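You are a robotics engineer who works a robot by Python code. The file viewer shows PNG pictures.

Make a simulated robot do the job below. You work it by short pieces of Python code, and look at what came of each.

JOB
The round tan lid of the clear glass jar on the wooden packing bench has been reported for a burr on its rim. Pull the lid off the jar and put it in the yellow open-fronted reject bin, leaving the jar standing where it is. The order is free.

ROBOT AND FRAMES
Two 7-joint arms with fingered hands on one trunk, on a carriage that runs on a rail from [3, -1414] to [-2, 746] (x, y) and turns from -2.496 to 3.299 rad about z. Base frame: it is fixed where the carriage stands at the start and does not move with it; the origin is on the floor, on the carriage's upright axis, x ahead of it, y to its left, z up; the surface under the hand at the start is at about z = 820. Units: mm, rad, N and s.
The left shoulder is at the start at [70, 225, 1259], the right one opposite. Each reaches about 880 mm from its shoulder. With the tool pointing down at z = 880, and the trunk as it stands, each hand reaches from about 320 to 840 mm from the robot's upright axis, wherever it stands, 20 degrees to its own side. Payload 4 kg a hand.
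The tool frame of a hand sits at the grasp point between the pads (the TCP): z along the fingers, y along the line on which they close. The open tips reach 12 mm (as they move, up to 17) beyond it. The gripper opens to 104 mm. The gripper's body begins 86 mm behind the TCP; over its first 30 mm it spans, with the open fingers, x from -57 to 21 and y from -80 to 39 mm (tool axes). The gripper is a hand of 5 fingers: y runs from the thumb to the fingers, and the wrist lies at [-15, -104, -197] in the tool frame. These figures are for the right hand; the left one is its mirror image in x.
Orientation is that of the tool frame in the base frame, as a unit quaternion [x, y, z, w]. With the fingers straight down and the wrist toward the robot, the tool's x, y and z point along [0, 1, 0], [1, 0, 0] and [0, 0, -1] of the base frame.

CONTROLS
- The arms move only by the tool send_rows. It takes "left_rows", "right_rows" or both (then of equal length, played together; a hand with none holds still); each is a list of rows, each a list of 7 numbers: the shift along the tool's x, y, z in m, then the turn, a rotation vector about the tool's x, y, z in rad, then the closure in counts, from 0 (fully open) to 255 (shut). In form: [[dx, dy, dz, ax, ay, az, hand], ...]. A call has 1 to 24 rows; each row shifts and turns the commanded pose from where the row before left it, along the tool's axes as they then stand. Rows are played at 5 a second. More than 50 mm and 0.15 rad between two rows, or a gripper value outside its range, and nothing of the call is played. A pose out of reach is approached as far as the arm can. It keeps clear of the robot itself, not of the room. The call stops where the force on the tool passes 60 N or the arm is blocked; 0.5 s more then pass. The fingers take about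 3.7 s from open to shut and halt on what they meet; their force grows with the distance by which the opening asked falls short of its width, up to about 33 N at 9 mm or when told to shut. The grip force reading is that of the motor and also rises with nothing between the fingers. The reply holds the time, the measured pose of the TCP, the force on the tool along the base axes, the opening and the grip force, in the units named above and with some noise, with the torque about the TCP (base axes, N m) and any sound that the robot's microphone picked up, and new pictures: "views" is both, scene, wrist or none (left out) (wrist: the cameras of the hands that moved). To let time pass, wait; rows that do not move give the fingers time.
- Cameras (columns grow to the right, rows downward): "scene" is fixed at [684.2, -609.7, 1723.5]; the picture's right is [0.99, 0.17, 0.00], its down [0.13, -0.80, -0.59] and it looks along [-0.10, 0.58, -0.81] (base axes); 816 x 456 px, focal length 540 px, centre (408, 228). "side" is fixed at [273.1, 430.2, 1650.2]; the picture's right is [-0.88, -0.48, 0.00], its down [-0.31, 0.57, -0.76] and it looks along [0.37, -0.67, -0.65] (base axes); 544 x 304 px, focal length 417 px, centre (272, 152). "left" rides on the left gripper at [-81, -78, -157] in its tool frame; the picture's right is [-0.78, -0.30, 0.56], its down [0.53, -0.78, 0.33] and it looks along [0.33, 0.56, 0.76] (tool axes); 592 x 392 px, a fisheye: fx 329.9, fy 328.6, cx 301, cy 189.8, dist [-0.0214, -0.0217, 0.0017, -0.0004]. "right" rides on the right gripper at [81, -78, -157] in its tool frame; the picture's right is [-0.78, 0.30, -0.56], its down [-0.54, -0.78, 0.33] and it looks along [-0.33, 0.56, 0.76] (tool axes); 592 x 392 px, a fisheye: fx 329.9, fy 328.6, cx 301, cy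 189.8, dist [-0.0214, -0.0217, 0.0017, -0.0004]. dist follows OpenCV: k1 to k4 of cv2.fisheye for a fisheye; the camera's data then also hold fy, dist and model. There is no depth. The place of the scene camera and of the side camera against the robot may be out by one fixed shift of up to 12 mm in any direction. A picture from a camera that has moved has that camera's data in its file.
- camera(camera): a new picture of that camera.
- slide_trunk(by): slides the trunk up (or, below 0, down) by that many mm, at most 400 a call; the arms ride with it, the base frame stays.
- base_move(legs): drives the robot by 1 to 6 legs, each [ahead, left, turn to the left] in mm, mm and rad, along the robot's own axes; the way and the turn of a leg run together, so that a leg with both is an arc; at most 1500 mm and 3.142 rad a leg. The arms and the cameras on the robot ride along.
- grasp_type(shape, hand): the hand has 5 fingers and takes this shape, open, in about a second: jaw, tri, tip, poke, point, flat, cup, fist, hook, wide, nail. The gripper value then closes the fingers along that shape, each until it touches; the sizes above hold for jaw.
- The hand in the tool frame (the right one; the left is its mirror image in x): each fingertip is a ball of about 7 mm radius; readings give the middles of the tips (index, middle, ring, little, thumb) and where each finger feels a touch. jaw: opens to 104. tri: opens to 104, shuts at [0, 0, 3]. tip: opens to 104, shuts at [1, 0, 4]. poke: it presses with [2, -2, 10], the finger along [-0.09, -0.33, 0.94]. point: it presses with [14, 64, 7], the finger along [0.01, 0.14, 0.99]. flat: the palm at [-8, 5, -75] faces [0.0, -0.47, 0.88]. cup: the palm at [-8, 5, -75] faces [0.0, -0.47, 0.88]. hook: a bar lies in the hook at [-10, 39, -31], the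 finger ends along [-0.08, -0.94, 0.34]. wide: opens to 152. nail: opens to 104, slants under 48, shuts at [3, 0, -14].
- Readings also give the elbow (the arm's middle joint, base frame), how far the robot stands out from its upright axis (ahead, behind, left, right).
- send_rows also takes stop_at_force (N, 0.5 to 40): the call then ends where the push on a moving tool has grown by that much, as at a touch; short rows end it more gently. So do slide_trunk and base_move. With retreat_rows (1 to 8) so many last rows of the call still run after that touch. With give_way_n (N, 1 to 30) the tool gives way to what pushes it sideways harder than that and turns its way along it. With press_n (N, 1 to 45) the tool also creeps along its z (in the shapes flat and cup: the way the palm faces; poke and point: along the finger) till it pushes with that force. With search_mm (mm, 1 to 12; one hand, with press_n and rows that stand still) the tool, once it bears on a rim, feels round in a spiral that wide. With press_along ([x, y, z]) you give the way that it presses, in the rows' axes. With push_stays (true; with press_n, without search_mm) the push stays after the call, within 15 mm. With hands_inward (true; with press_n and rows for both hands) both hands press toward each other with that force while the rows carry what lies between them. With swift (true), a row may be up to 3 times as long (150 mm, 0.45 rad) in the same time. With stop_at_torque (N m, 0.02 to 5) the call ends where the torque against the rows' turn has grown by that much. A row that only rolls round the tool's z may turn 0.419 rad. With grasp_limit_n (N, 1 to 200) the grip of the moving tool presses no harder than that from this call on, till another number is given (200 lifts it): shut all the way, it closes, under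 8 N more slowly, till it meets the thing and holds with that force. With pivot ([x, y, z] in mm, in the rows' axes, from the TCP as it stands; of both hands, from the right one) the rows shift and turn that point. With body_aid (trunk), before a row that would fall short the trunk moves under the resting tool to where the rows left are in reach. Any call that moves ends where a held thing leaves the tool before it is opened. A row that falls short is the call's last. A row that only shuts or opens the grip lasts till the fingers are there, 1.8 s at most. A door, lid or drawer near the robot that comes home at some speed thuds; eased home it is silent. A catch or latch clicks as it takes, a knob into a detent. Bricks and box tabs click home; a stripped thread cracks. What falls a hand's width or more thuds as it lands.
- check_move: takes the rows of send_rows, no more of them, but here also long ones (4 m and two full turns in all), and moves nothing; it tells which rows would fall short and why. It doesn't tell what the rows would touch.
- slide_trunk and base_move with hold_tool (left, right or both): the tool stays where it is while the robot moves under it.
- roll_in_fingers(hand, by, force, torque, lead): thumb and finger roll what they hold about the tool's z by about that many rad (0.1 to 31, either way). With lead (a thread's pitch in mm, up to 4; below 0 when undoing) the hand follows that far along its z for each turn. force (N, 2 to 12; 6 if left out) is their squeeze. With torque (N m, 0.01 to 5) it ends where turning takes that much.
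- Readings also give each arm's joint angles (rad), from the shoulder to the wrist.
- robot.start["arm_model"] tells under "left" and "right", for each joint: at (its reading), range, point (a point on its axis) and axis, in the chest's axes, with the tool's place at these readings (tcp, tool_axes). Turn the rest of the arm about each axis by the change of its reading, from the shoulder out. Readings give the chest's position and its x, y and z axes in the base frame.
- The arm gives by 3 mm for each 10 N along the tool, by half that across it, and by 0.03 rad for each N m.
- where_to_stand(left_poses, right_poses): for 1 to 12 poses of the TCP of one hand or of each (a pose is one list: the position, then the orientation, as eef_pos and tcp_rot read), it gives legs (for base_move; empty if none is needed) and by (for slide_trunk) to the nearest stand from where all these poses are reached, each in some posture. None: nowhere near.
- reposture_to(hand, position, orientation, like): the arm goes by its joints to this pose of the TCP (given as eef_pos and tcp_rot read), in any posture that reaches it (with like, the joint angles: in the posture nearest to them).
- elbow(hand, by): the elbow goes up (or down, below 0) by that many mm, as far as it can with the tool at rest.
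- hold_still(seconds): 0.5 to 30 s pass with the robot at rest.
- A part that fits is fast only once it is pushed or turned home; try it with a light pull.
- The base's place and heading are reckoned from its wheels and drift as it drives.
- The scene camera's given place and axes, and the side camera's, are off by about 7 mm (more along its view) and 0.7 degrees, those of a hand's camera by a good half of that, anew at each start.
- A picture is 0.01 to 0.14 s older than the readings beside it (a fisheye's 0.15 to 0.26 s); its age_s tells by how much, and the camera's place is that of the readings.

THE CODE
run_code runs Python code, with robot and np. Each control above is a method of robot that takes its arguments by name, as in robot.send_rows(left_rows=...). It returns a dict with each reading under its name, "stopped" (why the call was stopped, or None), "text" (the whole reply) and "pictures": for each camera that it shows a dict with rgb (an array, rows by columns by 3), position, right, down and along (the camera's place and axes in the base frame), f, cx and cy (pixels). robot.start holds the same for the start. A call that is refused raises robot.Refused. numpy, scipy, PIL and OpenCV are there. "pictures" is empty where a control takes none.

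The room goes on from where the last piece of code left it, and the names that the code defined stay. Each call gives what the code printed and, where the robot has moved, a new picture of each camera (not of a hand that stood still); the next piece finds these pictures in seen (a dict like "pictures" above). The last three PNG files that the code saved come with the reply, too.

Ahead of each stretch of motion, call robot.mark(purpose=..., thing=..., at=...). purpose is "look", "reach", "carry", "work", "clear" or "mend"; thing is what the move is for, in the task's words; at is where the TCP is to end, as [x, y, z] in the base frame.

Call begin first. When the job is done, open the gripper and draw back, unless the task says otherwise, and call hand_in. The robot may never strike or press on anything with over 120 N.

Request:
begin()

```text
The code runs in /workdir/runs/start0.
clock: 0.0
left_eef_pos: [615.7, 167.9, 1163.5]
left_tcp_rot: [0.707, 0.707, 0.0, 0.0]
left_contact_force: [0.0, -0.2, -0.4]
left_torque: [-0.01, -0.03, -0.01]
left_grip_width: 103.6
left_finger_force: 0.1
left_shape: jaw
left_fingertips: [[-5.8, 57.5, 3.1], [10.9, 58.9, 3.9], [28.8, 60.1, -0.4], [43.0, 57.2, -19.2], [-0.2, -58.6, 1.4]]
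left_joint angles: [1.18, 0.503, -0.684, 1.749, 0.73, -1.838, 0.712]
left_elbow: [355.1, 377.5, 1155.2]
right_eef_pos: [516.7, -340.5, 1221.1]
right_tcp_rot: [0.707, 0.707, 0.0, 0.0]
right_contact_force: [0.5, -0.2, -1.1]
right_torque: [-0.02, -0.01, -0.02]
right_grip_width: 103.6
right_finger_force: 0.1
right_shape: jaw
right_fingertips: [[5.9, 57.2, 3.1], [-11.2, 58.6, 4.4], [-27.9, 59.0, 0.6], [-42.8, 57.2, -18.9], [-0.7, -58.7, 1.9]]
right_joint angles: [1.194, 1.094, -0.557, 1.967, -1.93, 1.761, -2.525]
right_elbow: [231.1, -522.0, 1214.5]
trunk travel left (down, up): [-754.0, 186.0]
robot x, y, heading: [-1.6, 2.7, -0.002]
stands out: [691.0, 228.0, 966.0, 1634.0]
chest position: [-0.1, -0.7, 1258.9]
chest axes: [[1.0, 0.0, 0.0], [0.0, 1.0, 0.0], [0.0, 0.0, 1.0]]
at 0 s; pictures: scene, right, left, side
```

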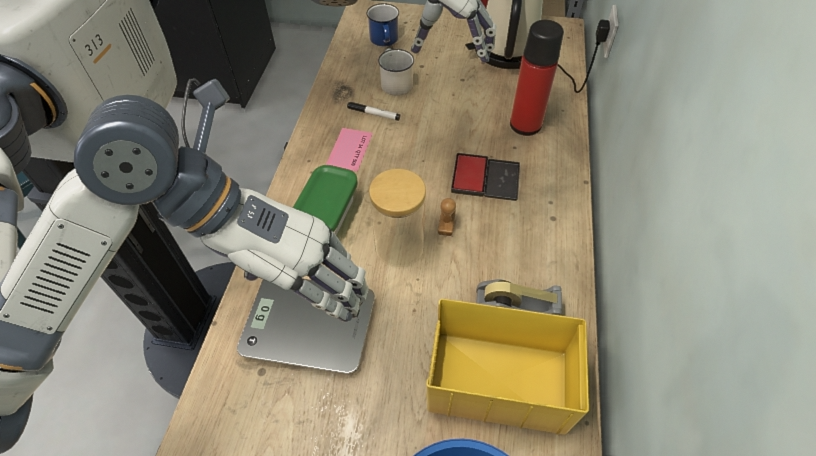

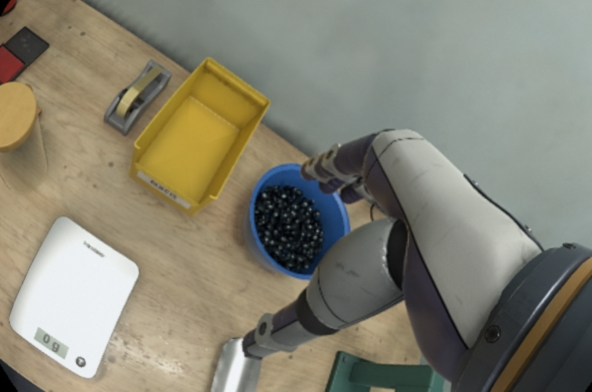

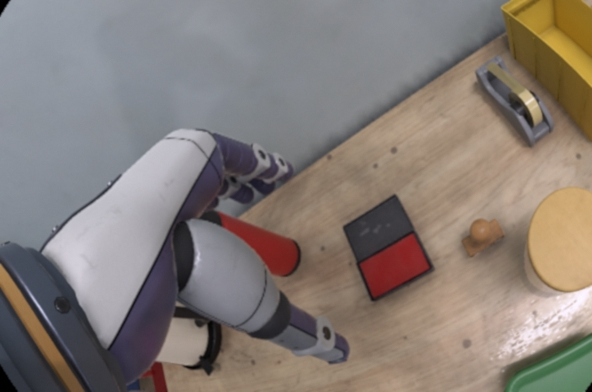

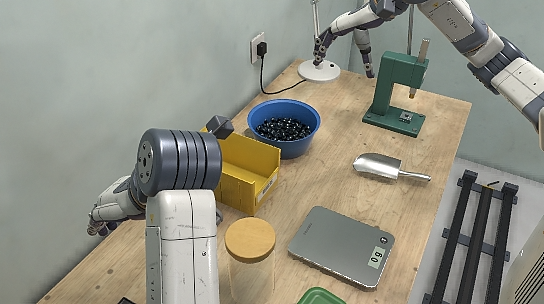

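```python
import numpy as np, cv2
from PIL import Image
S=robot.start
print(S.keys())
P=S['pictures']
for k,v in P.items():
    print(k,{a:(b if a!='rgb' else b.shape) for a,b in v.items()})
print(S['arm_model'])
def crop(p,box,s,name):
    im=Image.fromarray(p['rgb'].astype(np.uint8)).crop(box)
    im=im.resize((im.width*s,im.height*s),Image.BICUBIC); im.save(name)
crop(P['scene'],(330,140,490,300),6,'a.png')
crop(P['side'],(190,190,330,304),7,'b.png')
crop(P['right'],(0,50,140,220),6,'c.png')
```

```text
dict_keys(['stopped', 'text', 'clock', 'left_eef_pos', 'left_tcp_rot', 'left_contact_force', 'left_torque', 'left_grip_width', 'left_finger_force', 'left_shape', 'left_fingertips', 'left_joint angles', 'left_elbow', 'right_eef_pos', 'right_tcp_rot', 'right_contact_force', 'right_torque', 'right_grip_width', 'right_finger_force', 'right_shape', 'right_fingertips', 'right_joint angles', 'right_elbow', 'trunk travel left (down, up)', 'robot x, y, heading', 'stands out', 'chest position', 'chest axes', 'pictures', 'arm_model'])
scene {'position': array([ 684.2, -609.7, 1723.5]), 'right': array([0.9861, 0.166 , 0.    ]), 'down': array([ 0.1341, -0.7964, -0.5897]), 'along': array([-0.0979,  0.5815, -0.8076]), 'f': 539.6, 'cx': 408.0, 'cy': 228.0, 'age_s': 0.032, 'rgb': (456, 816, 3)}
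right {'position': array([ 439.9, -258.7, 1377. ]), 'right': array([ 0.2959, -0.7765,  0.5563]), 'down': array([-0.7768, -0.5346, -0.333 ]), 'along': array([ 0.5559, -0.3336, -0.7613]), 'f': 329.9, 'cx': 301.0, 'cy': 189.8, 'fy': 328.6, 'dist': array([-0.0214, -0.0217,  0.0017, -0.0004]), 'model': 'fisheye', 'age_s': 0.161, 'rgb': (392, 592, 3)}
left {'position': array([ 537.9,   86.1, 1320.2]), 'right': array([-0.2973, -0.776 , -0.5563]), 'down': array([-0.7762,  0.5356, -0.3324]), 'along': array([ 0.5559,  0.333 , -0.7617]), 'f': 329.9, 'cx': 301.0, 'cy': 189.8, 'fy': 328.6, 'dist': array([-0.0214, -0.0217,  0.0017, -0.0004]), 'model': 'fisheye', 'age_s': 0.226, 'rgb': (392, 592, 3)}
side {'position': array([ 273.1,  430.2, 1650.2]), 'right': array([-0.8764, -0.4815,  0.    ]), 'down': array([-0.313 ,  0.5698, -0.7598]), 'along': array([ 0.3659, -0.6659, -0.6501]), 'f': 416.9, 'cx': 272.0, 'cy': 152.0, 'age_s': 0.03, 'rgb': (304, 544, 3)}
{'left': {'at': [1.17932, 0.50265, -0.68504, 1.74899, 0.72902, -1.83713, 0.71279], 'range': [[-1.15192, 2.96706], [-0.40143, 2.56563], [-2.56563, 2.56563], [0.03491, 2.51327], [-2.86234, 2.86234], [-2.00713, 2.00713], [-3.00197, 3.00197]], 'point': [[70.0, 155.0, 0.0], [70.0, 225.0, 0.0], [152.6, 274.1, -34.1], [356.9, 377.7, -101.7], [418.4, 320.6, -39.7], [510.7, 183.3, 101.6], [543.8, 183.3, 57.7]], 'axis': [[0.0, -1.0, 0.0], [0.3816, 0.0, 0.9243], [-0.81, -0.4818, 0.3344], [0.1034, -0.6786, -0.7272], [-0.4244, 0.6311, -0.6493], [-0.522, -0.7565, -0.394], [-0.602, -0.0005, 0.7985]], 'slides': [False, False, False, False, False, False, False], 'tcp': [615.2, 168.4, -95.6], 'tool_axes': [[-0.0002, 1.0, 0.0004], [1.0, 0.0002, 0.0003], [0.0003, 0.0004, -1.0]]}, 'right': {'at': [1.19328, 1.09432, -0.55746, 1.96734, -1.93033, 1.76034, -2.52636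], 'range': [[-1.15192, 2.96706], [-0.40143, 2.56563], [-2.56563, 2.56563], [0.03491, 2.51327], [-2.86234, 2.86234], [-2.00713, 2.00713], [-3.00197, 3.00197]], 'point': [[70.0, -155.0, 0.0], [70.0, -225.0, 0.0], [113.5, -315.6, -17.2], [229.9, -522.3, -45.2], [297.5, -478.8, 21.3], [412.2, -355.4, 159.1], [445.3, -355.4, 115.2]], 'axis': [[0.0, -1.0, 0.0], [-0.3686, 0.0, -0.9296], [0.4263, -0.8886, -0.169], [-0.5061, -0.3892, 0.7697], [0.5269, 0.567, 0.6331], [-0.4611, 0.8165, -0.3474], [0.6018, 0.0001, -0.7986]], 'slides': [False, False, False, False, False, False, False], 'tcp': [516.6, -340.4, -38.2], 'tool_axes': [[-0.0002, 1.0, 0.0], [1.0, 0.0002, 0.0], [0.0, 0.0, -1.0]]}}
at 0 s; pictures: a.png, b.png, c.png
```

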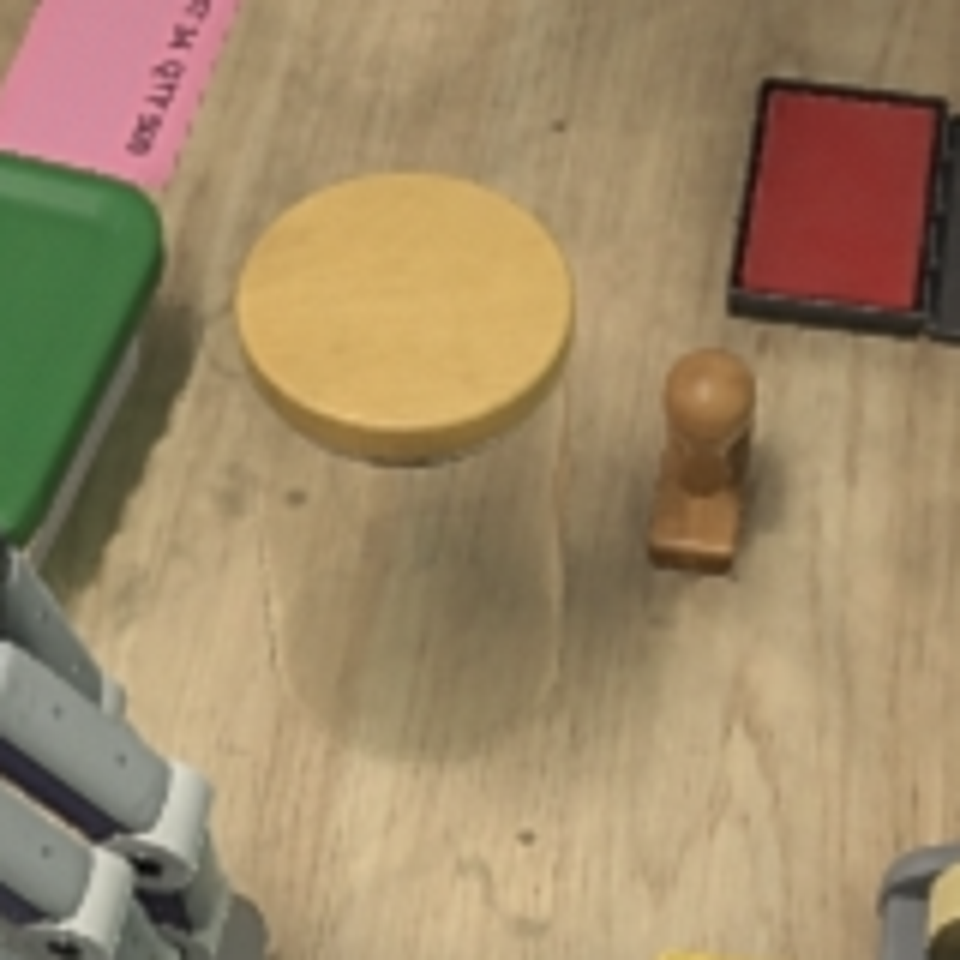

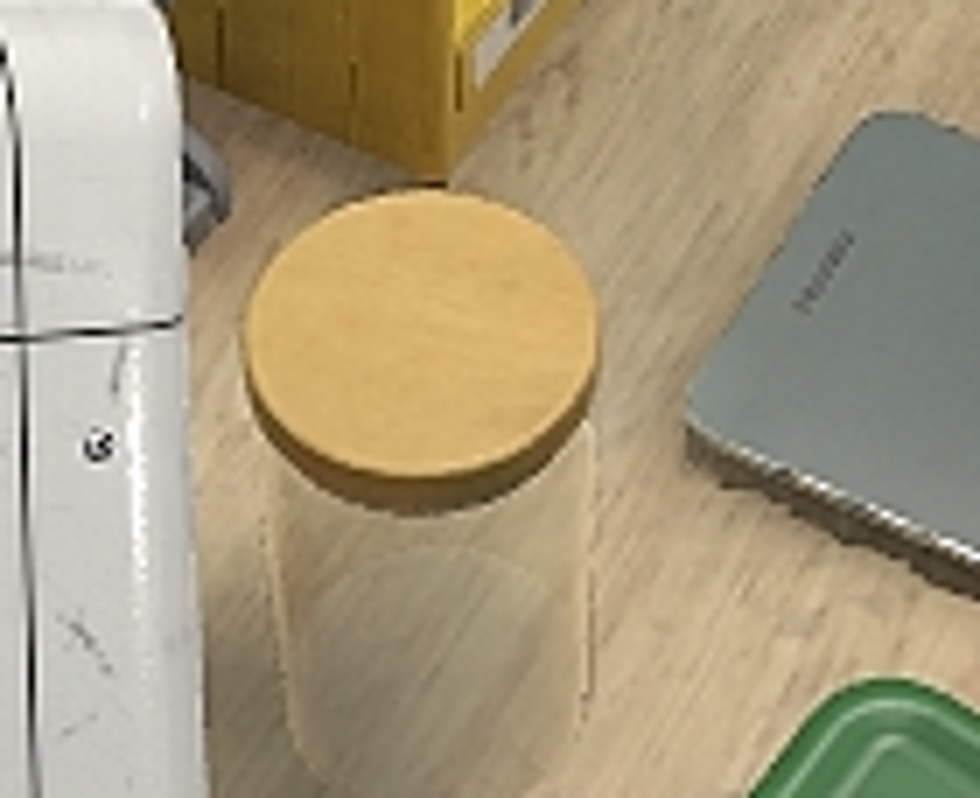

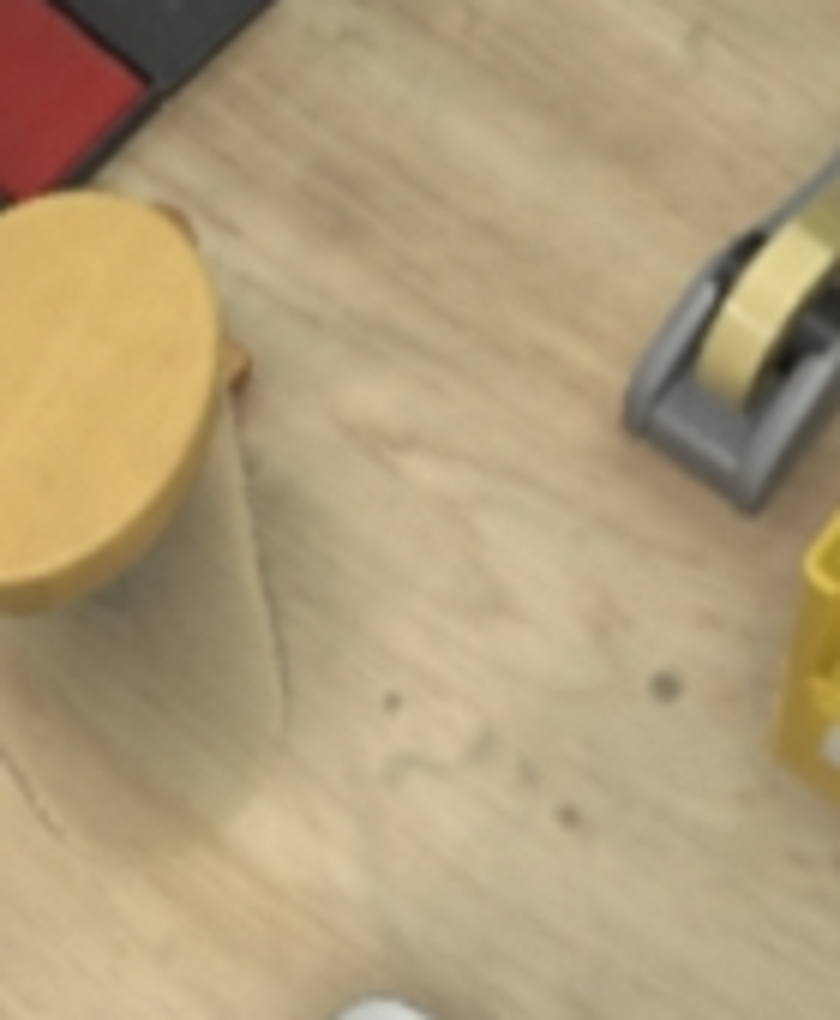

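```python
from scipy.optimize import least_squares
from scipy.spatial.transform import Rotation as Rot
def basis(p): return np.array([p['right'],p['down'],p['along']],float)
def proj(p,X):
    X=np.atleast_2d(X); c=(X-p['position'])@basis(p).T
    if p.get('model')=='fisheye':
        r=np.hypot(c[:,0],c[:,1]); th=np.arctan2(r,c[:,2]); k=p['dist']
        td=th*(1+k[0]*th**2+k[1]*th**4+k[2]*th**6+k[3]*th**8)
        return np.c_[p['cx']+p['f']*td*c[:,0]/r, p['cy']+p['fy']*td*c[:,1]/r]
    return np.c_[p['cx']+p['f']*c[:,0]/c[:,2], p['cy']+p['f']*c[:,1]/c[:,2]]
def ray(p,uv):
    u,v=uv
    if p.get('model')=='fisheye':
        a=(u-p['cx'])/p['f']; b=(v-p['cy'])/p['fy']; td=np.hypot(a,b); th=td; k=p['dist']
        for i in range(30):
            th=td/(1+k[0]*th**2+k[1]*th**4+k[2]*th**6+k[3]*th**8)
        c=np.array([np.sin(th)*a/td,np.sin(th)*b/td,np.cos(th)])
    else:
        c=np.array([(u-p['cx'])/p['f'],(v-p['cy'])/p['f'],1.]); c/=np.linalg.norm(c)
    return np.array(p['position'],float), c@basis(p)
def onz(p,uv,z):
    o,d=ray(p,uv); return o+d*(z-o[2])/d[2]
def tri(obs):
    A=np.zeros((3,3)); b=np.zeros(3); rs=[]
    for p,uv in obs:
        o,d=ray(p,uv); M=np.eye(3)-np.outer(d,d); A+=M; b+=M@o; rs.append((o,M))
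    X=np.linalg.solve(A,b); return X.round(1),[round(np.linalg.norm(M@(X-o)),1) for o,M in rs]
np.set_printoptions(precision=3,suppress=True,linewidth=150)
sc,sd,rc,lc=P['scene'],P['side'],P['right'],P['left']
print('lid',tri([(sc,(330+405/6,140+300/6)),(sd,(190+422/7,190+332/7))]))
crop(lc,(450,160,592,320),6,'a.png')
crop(sc,(410,265,610,445),5,'b.png')
crop(rc,(95,45,285,225),5,'c.png')
```

```text
lid (array([560.9,  -0.7, 987. ]), [np.float64(1.9), np.float64(1.9)])
at 0 s; pictures: a.png, b.png, c.png
```

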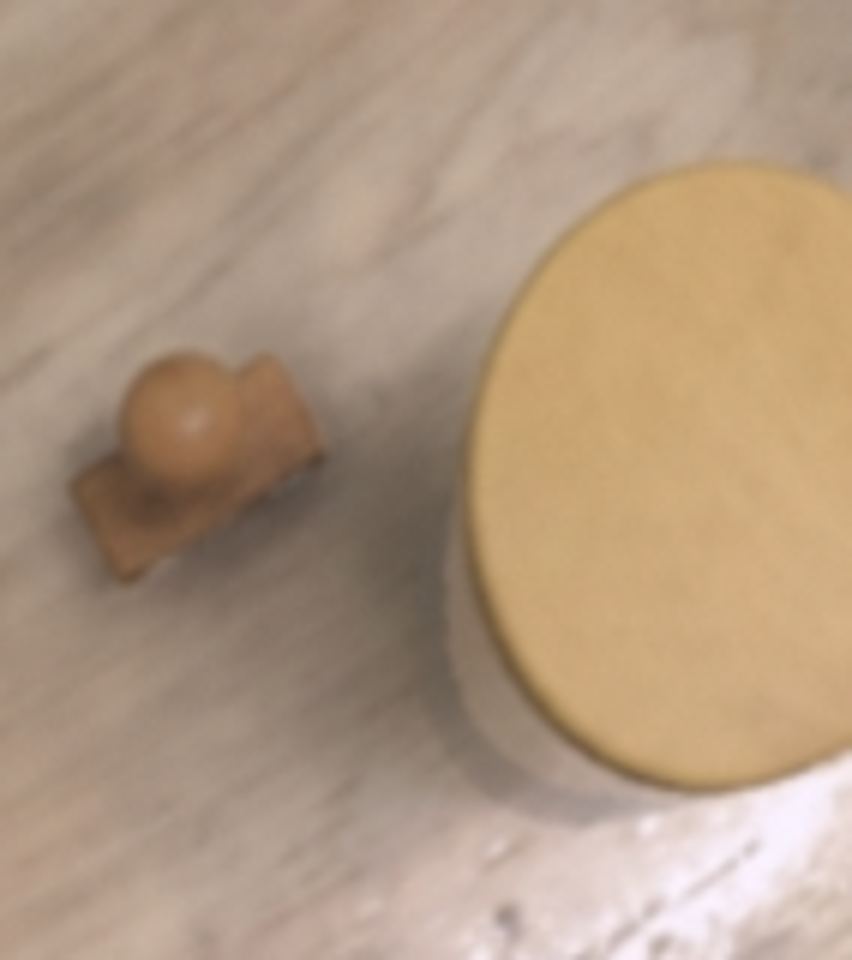

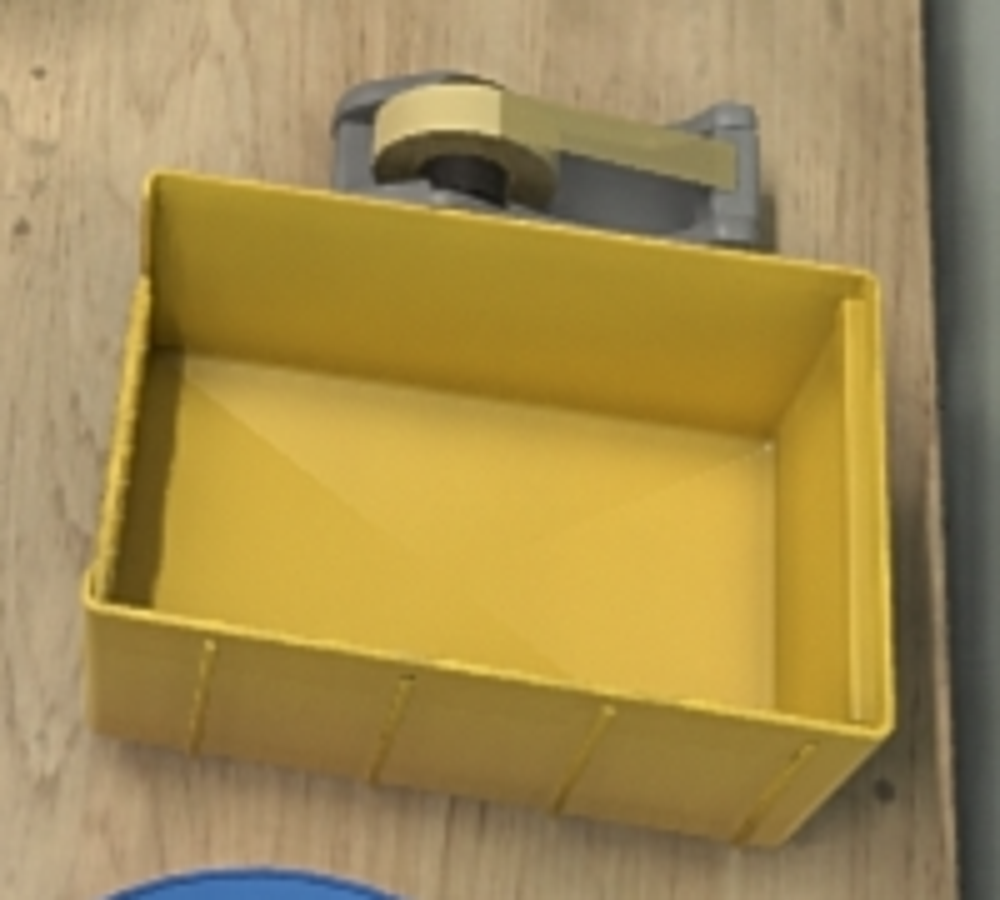

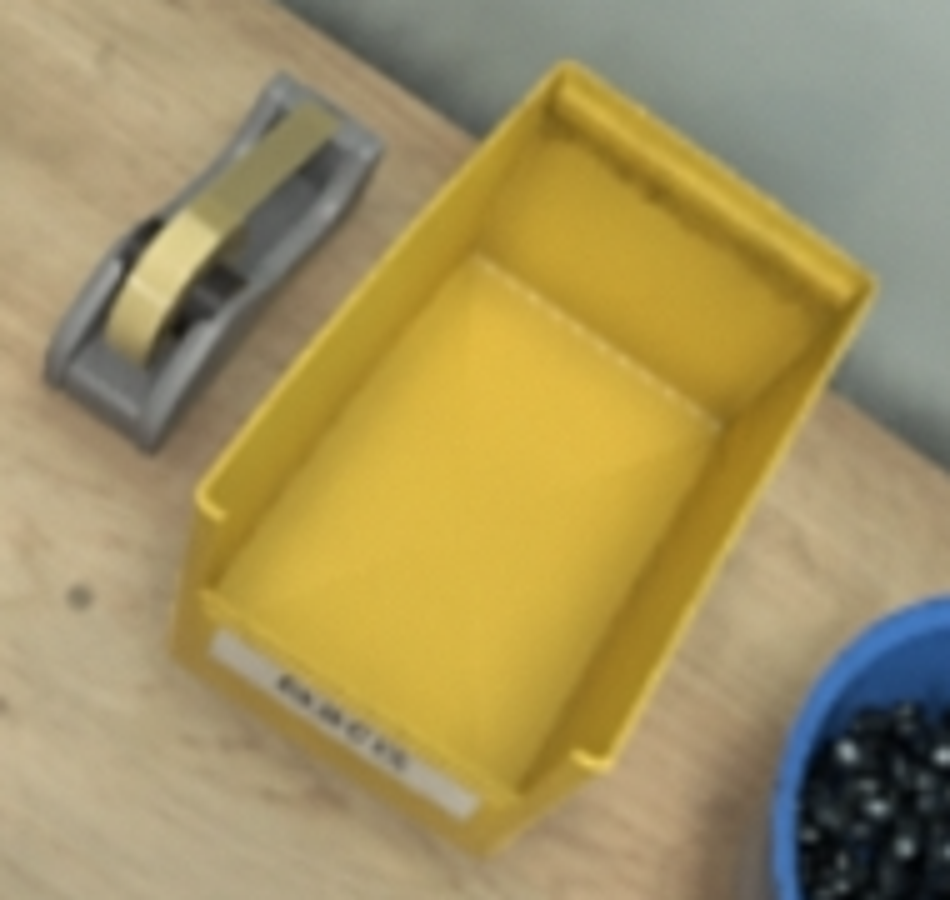

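```python
def cv(o,s,pts): return [(o[0]+x/s,o[1]+y/s) for x,y in pts]
E={'scene':cv((330,140),6,[(237,300),(405,172),(573,295),(405,430),(290,206),(520,205),(290,398),(520,393)]),
'side':cv((190,190),7,[(245,335),(425,187),(600,330),(420,477),(300,230),(545,228),(300,437),(545,437)]),
'right':cv((0,50),6,[(0,213),(85,192),(170,222),(220,330),(195,450),(120,535),(0,585)]),
'left':cv((450,160),6,[(850,190),(740,162),(620,197),(510,320),(470,480),(500,630),(590,745),(700,785),(850,745)])}
def circ(pts):
    pts=np.array(pts)[:,:2]
    r=least_squares(lambda q:np.hypot(*(pts-q[:2]).T)-q[2],[*pts.mean(0),45]); return r.x,np.abs(r.fun).max()
for z in (975,980,985,990,995):
    print(z,{k:circ([onz(P[k],uv,z) for uv in v])[0].round(1) for k,v in E.items()})
bs=cv((410,265),5,[(150,175),(875,275),(888,730),(88,600),(90,728),(772,445)])
br=cv((95,45),5,[(200,497),(567,62),(877,283),(605,768),(485,855),(475,255)])
for a,b in zip(bs,br): print(tri([(sc,a),(rc,b)]))
print('stamp',tri([(sc,cv((330,140),6,[(710,393)])[0]),(lc,cv((450,160),6,[(182,415)])[0])]))
print('knot',tri([(sc,cv((410,265),5,[(38,72)])[0]),(rc,cv((0,50),6,[(392,700)])[0])]))
print('jar bottom front',onz(sc,cv((330,140),6,[(415,765)])[0],820), onz(rc,cv((0,50),6,[(150,868)])[0],820))
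print('lid lower edge', [onz(sc,cv((330,140),6,[(405,462)])[0],z) for z in (975,970,965)],onz(sc,cv((330,140),6,[(405,430)])[0],985))
print('lid lower edge', [onz(sd,cv((190,190),7,[(420,517)])[0],z) for z in (975,970,965)],onz(sd,cv((190,190),7,[(420,477)])[0],985))
for n,uv,z in [('green1',(357,172),870),('green2',(320,166),870),('green3',(335,228),870),('mug',(397,62),900),('thermos base',(527,125),820),('thermos top',(546,28),1060),('pad',(455,190),835),('scale',(375,293),840),('marker',(374,111),830)]:
    print(n,onz(sc,uv,z))
crop(sc,(270,0,600,260),3,'a.png')
crop(sd,(180,100,420,304),4,'b.png')
```

```text
975 {'scene': array([560.2,  11.3,  50.9]), 'side': array([565.1, -11. ,  51.3]), 'right': array([561.4,   7.8,  52.9]), 'left': array([550.8, -20.3,  53.8])}
980 {'scene': array([561. ,   7.2,  50.6]), 'side': array([563. ,  -7.7,  50.9]), 'right': array([559.9,   4.5,  52.2]), 'left': array([550.6, -18.7,  53. ])}
985 {'scene': array([561.8,   3. ,  50.2]), 'side': array([560.8,  -4.4,  50.5]), 'right': array([558.4,   1.2,  51.5]), 'left': array([550.5, -17.2,  52.3])}
990 {'scene': array([562.7,  -1.1,  49.9]), 'side': array([558.6,  -1.2,  50.1]), 'right': array([556.9,  -2.2,  50.9]), 'left': array([550.3, -15.6,  51.5])}
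995 {'scene': array([563.5,  -5.3,  49.6]), 'side': array([556.5,   2.1,  49.8]), 'right': array([555.4,  -5.5,  50.2]), 'left': array([550.1, -14.1,  50.7])}
(array([ 663.9, -177.5,  930.9]), [np.float64(1.7), np.float64(1.7)])
(array([ 899.1, -176.6,  932.9]), [np.float64(2.3), np.float64(2.3)])
(array([ 898.2, -325.1,  934.1]), [np.float64(3.1), np.float64(3.1)])
(array([ 663.1, -325.6,  934.4]), [np.float64(3.6), np.float64(3.6)])
(array([ 668. , -321.6,  806.8]), [np.float64(2.2), np.float64(2.2)])
(array([ 894.5, -183.3,  810.6]), [np.float64(2.2), np.float64(2.2)])
stamp (array([646.3,  60.7, 882.7]), [np.float64(6.4), np.float64(6.4)])
knot (array([610.8, -66.5, 798.6]), [np.float64(1.6), np.float64(1.6)])
jar bottom front [573.514 -56.955 820.   ] [517.174 -39.192 820.   ]
lid lower edge [array([571.468, -50.375, 975.   ]), array([570.715, -46.639, 970.   ]), array([569.962, -42.903, 965.   ])] [570.914 -46.414 985.   ]
lid lower edge [array([532.572,  44.662, 975.   ]), array([534.494,  41.807, 970.   ]), array([536.415,  38.952, 965.   ])] [535.269  39.524 985.   ]
green1 [449.765 131.808 870.   ]
green2 [367.963 135.464 870.   ]
green3 [439.749 -18.884 870.   ]
mug [474.762 472.782 900.   ]
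thermos base [806.356 391.412 820.   ]
thermos top [ 802.009  425.639 1060.   ]
pad [659.319 146.548 835.   ]
scale [ 541.361 -131.654  840.   ]
marker [435.618 367.907 830.   ]
at 0 s; pictures: a.png, b.png
```

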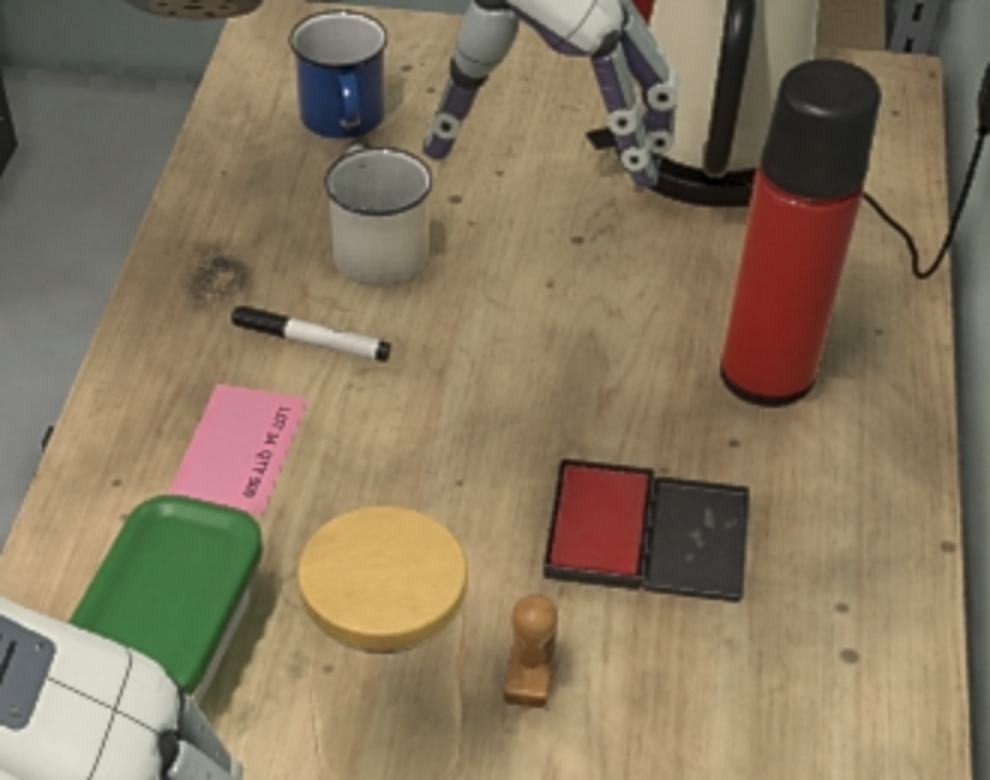

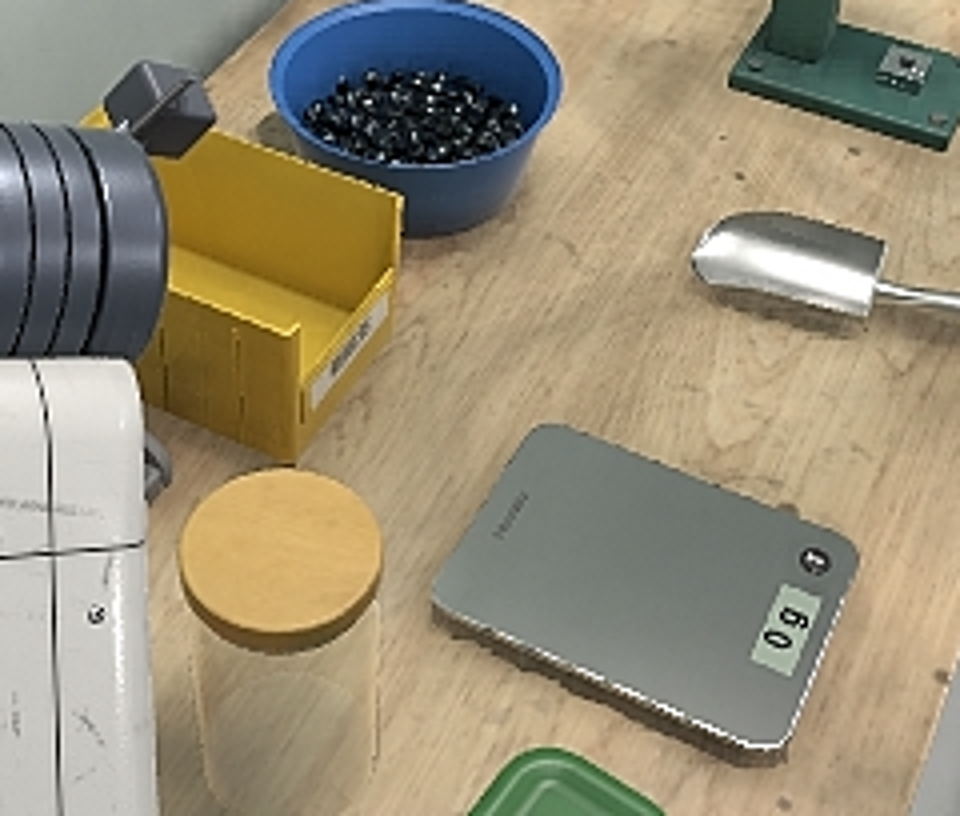

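```python
def avgpic(name,n=4):
    ps=[robot.camera(camera=name)['pictures'][name] for i in range(n)]
    p=dict(ps[-1]); p['rgb']=np.mean([q['rgb'].astype(float) for q in ps],0).round().astype(np.uint8)
    for k in ('position','right','down','along'): p[k]=np.mean([q[k] for q in ps],0)
    return p
def pose(r,h): return np.array(r[h+'_eef_pos'],float),Rot.from_quat(r[h+'_tcp_rot'])
def tips(r,h):
    p,R=pose(r,h); return p+R.apply(np.array(r[h+'_fingertips']))
def cropm(p,box,s,pts=None,lines=None):
    im=np.array(Image.fromarray(p['rgb'].astype(np.uint8)).crop(box).resize(((box[2]-box[0])*s,(box[3]-box[1])*s),Image.BICUBIC))
    if pts is not None:
        for X in np.atleast_2d(pts):
            uv=proj(p,X)[0]; rad=7*p['f']/np.linalg.norm(X-p['position'])*s
            cv2.circle(im,(int((uv[0]-box[0])*s),int((uv[1]-box[1])*s)),int(rad),(255,0,0),1)
    for L in (lines or []):
        uv=(proj(p,L)-box[:2])*s
        cv2.polylines(im,[uv.round().astype(np.int32)],False,(0,0,255),1)
    return im
T=np.r_[tips(S,'left'),tips(S,'right')]
print(T)
Image.fromarray(np.hstack([cropm(sc,(405,0,505,80),8,T),cropm(sc,(285,250,385,330),8,T)])).save('a.png')
Image.fromarray(np.hstack([cropm(sd,(70,180,150,260),9,T),cropm(sd,(305,15,385,95),9,T)])).save('b.png')
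Image.fromarray(np.hstack([cropm(lc,(200,130,370,380),4,T[:5]),cropm(rc,(225,130,395,380),4,T[5:])])).save('c.png')
```

```text
[[ 673.2  162.1 1160.4]
 [ 674.6  178.8 1159.6]
 [ 675.8  196.7 1163.9]
 [ 672.9  210.9 1182.7]
 [ 557.1  167.7 1162.1]
 [ 573.9 -334.6 1218. ]
 [ 575.3 -351.7 1216.7]
 [ 575.7 -368.4 1220.5]
 [ 573.9 -383.3 1240. ]
 [ 458.  -341.2 1219.2]]
at 0 s; pictures: a.png, b.png, c.png
```

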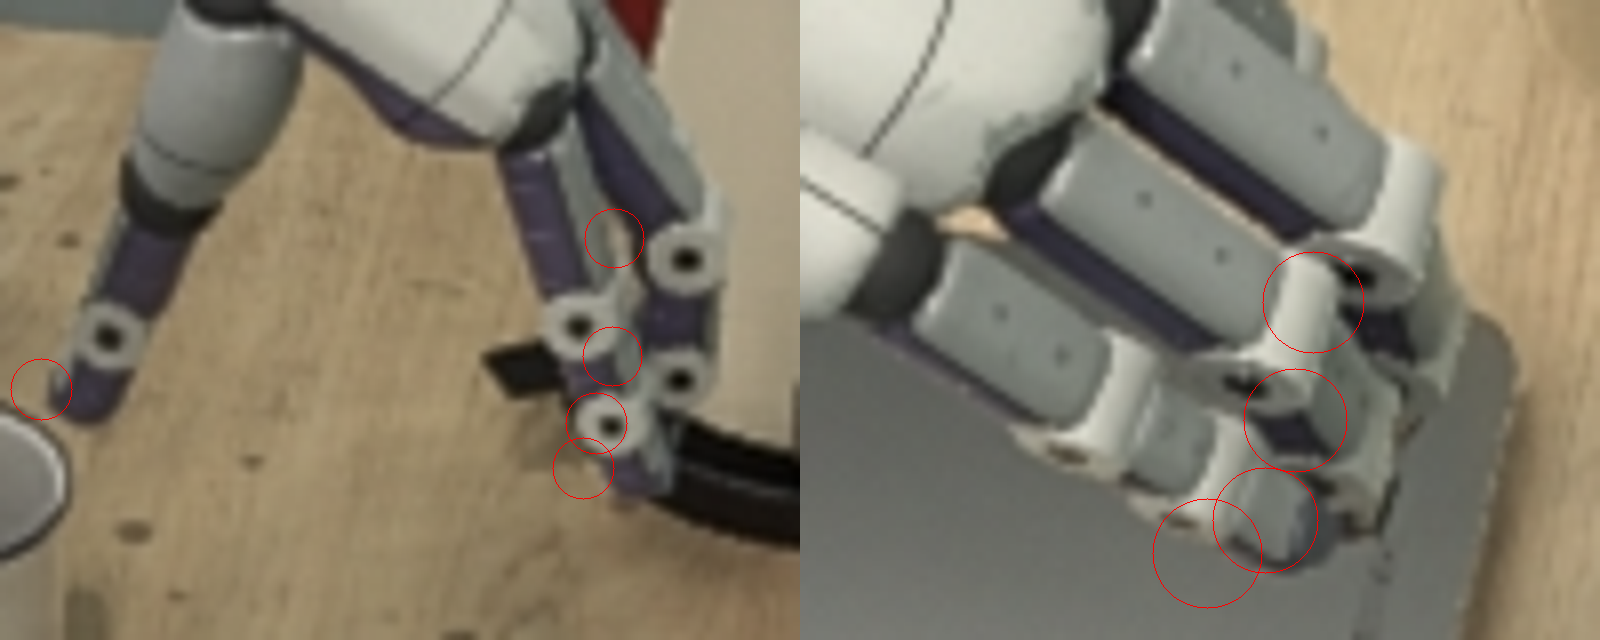

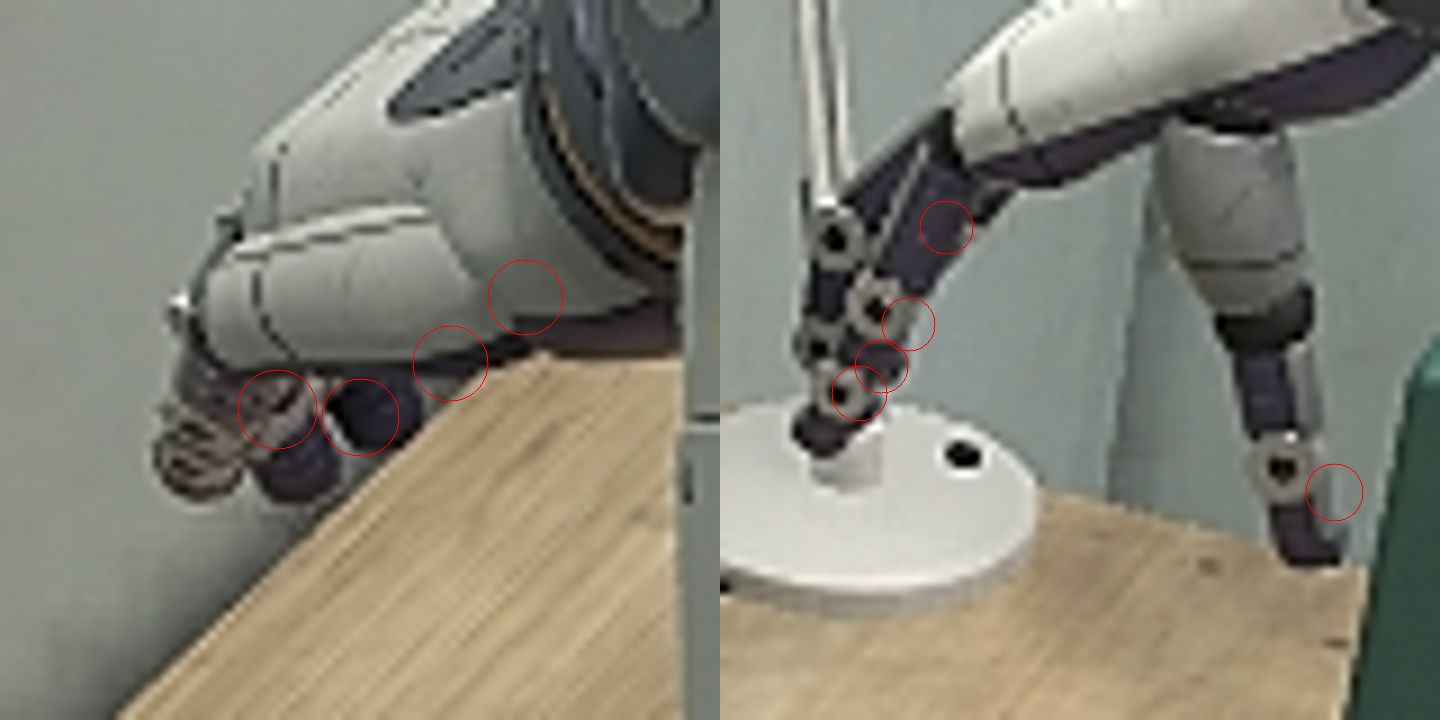

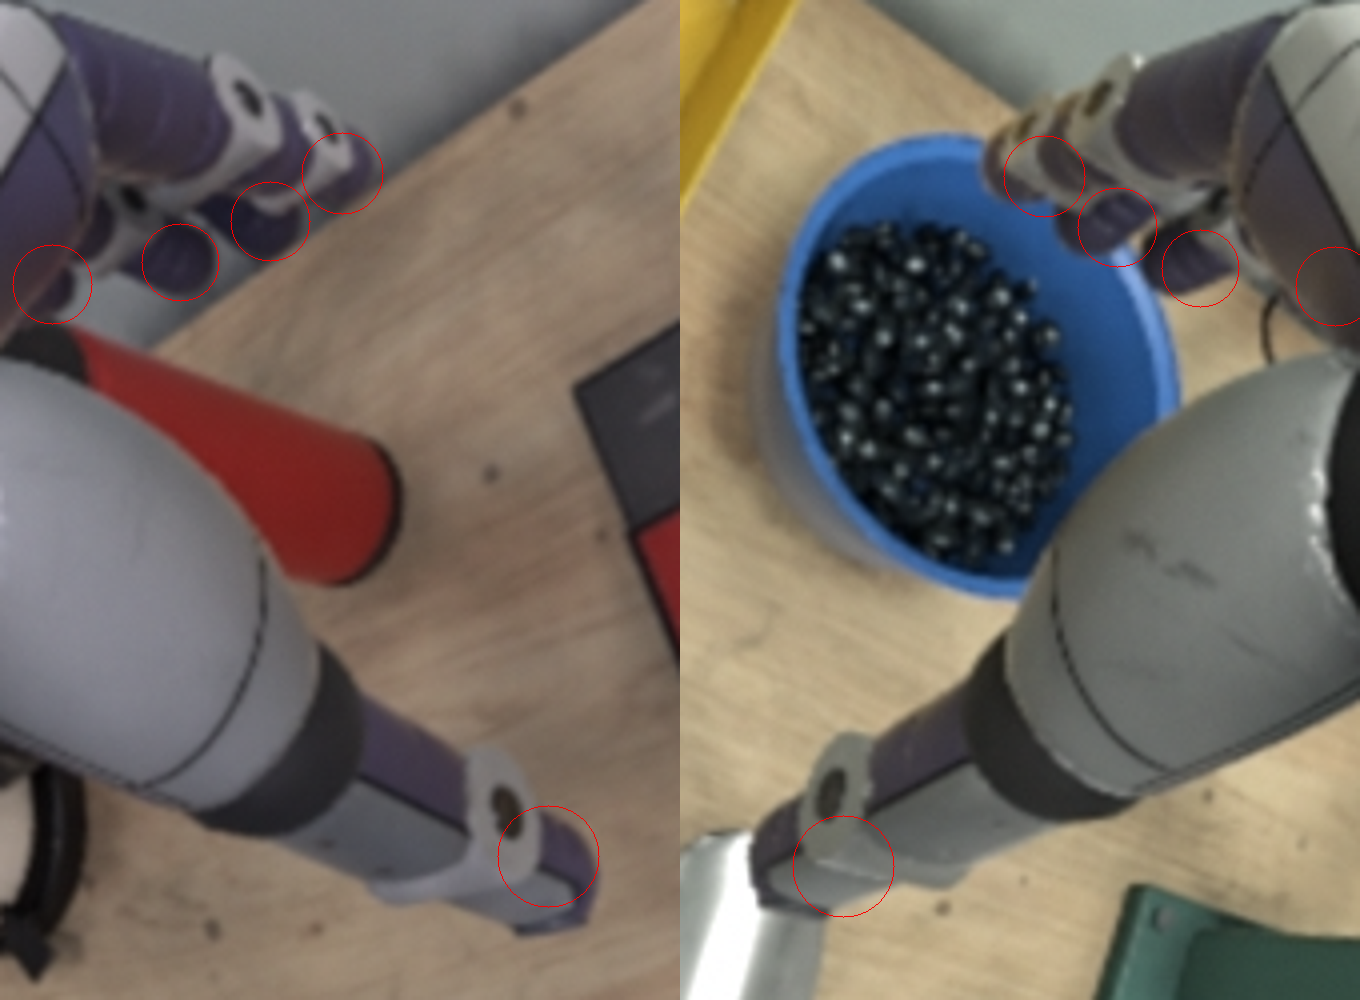

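```python
A={k:avgpic(k) for k in ('scene','side','left','right')}
crop(A['left'],(300,0,592,392),3,'a.png')
crop(A['right'],(0,0,300,392),3,'b.png')
crop(A['scene'],(220,110,620,456),3,'c.png')
```

```text
at 0 s; pictures: a.png, b.png, c.png
```

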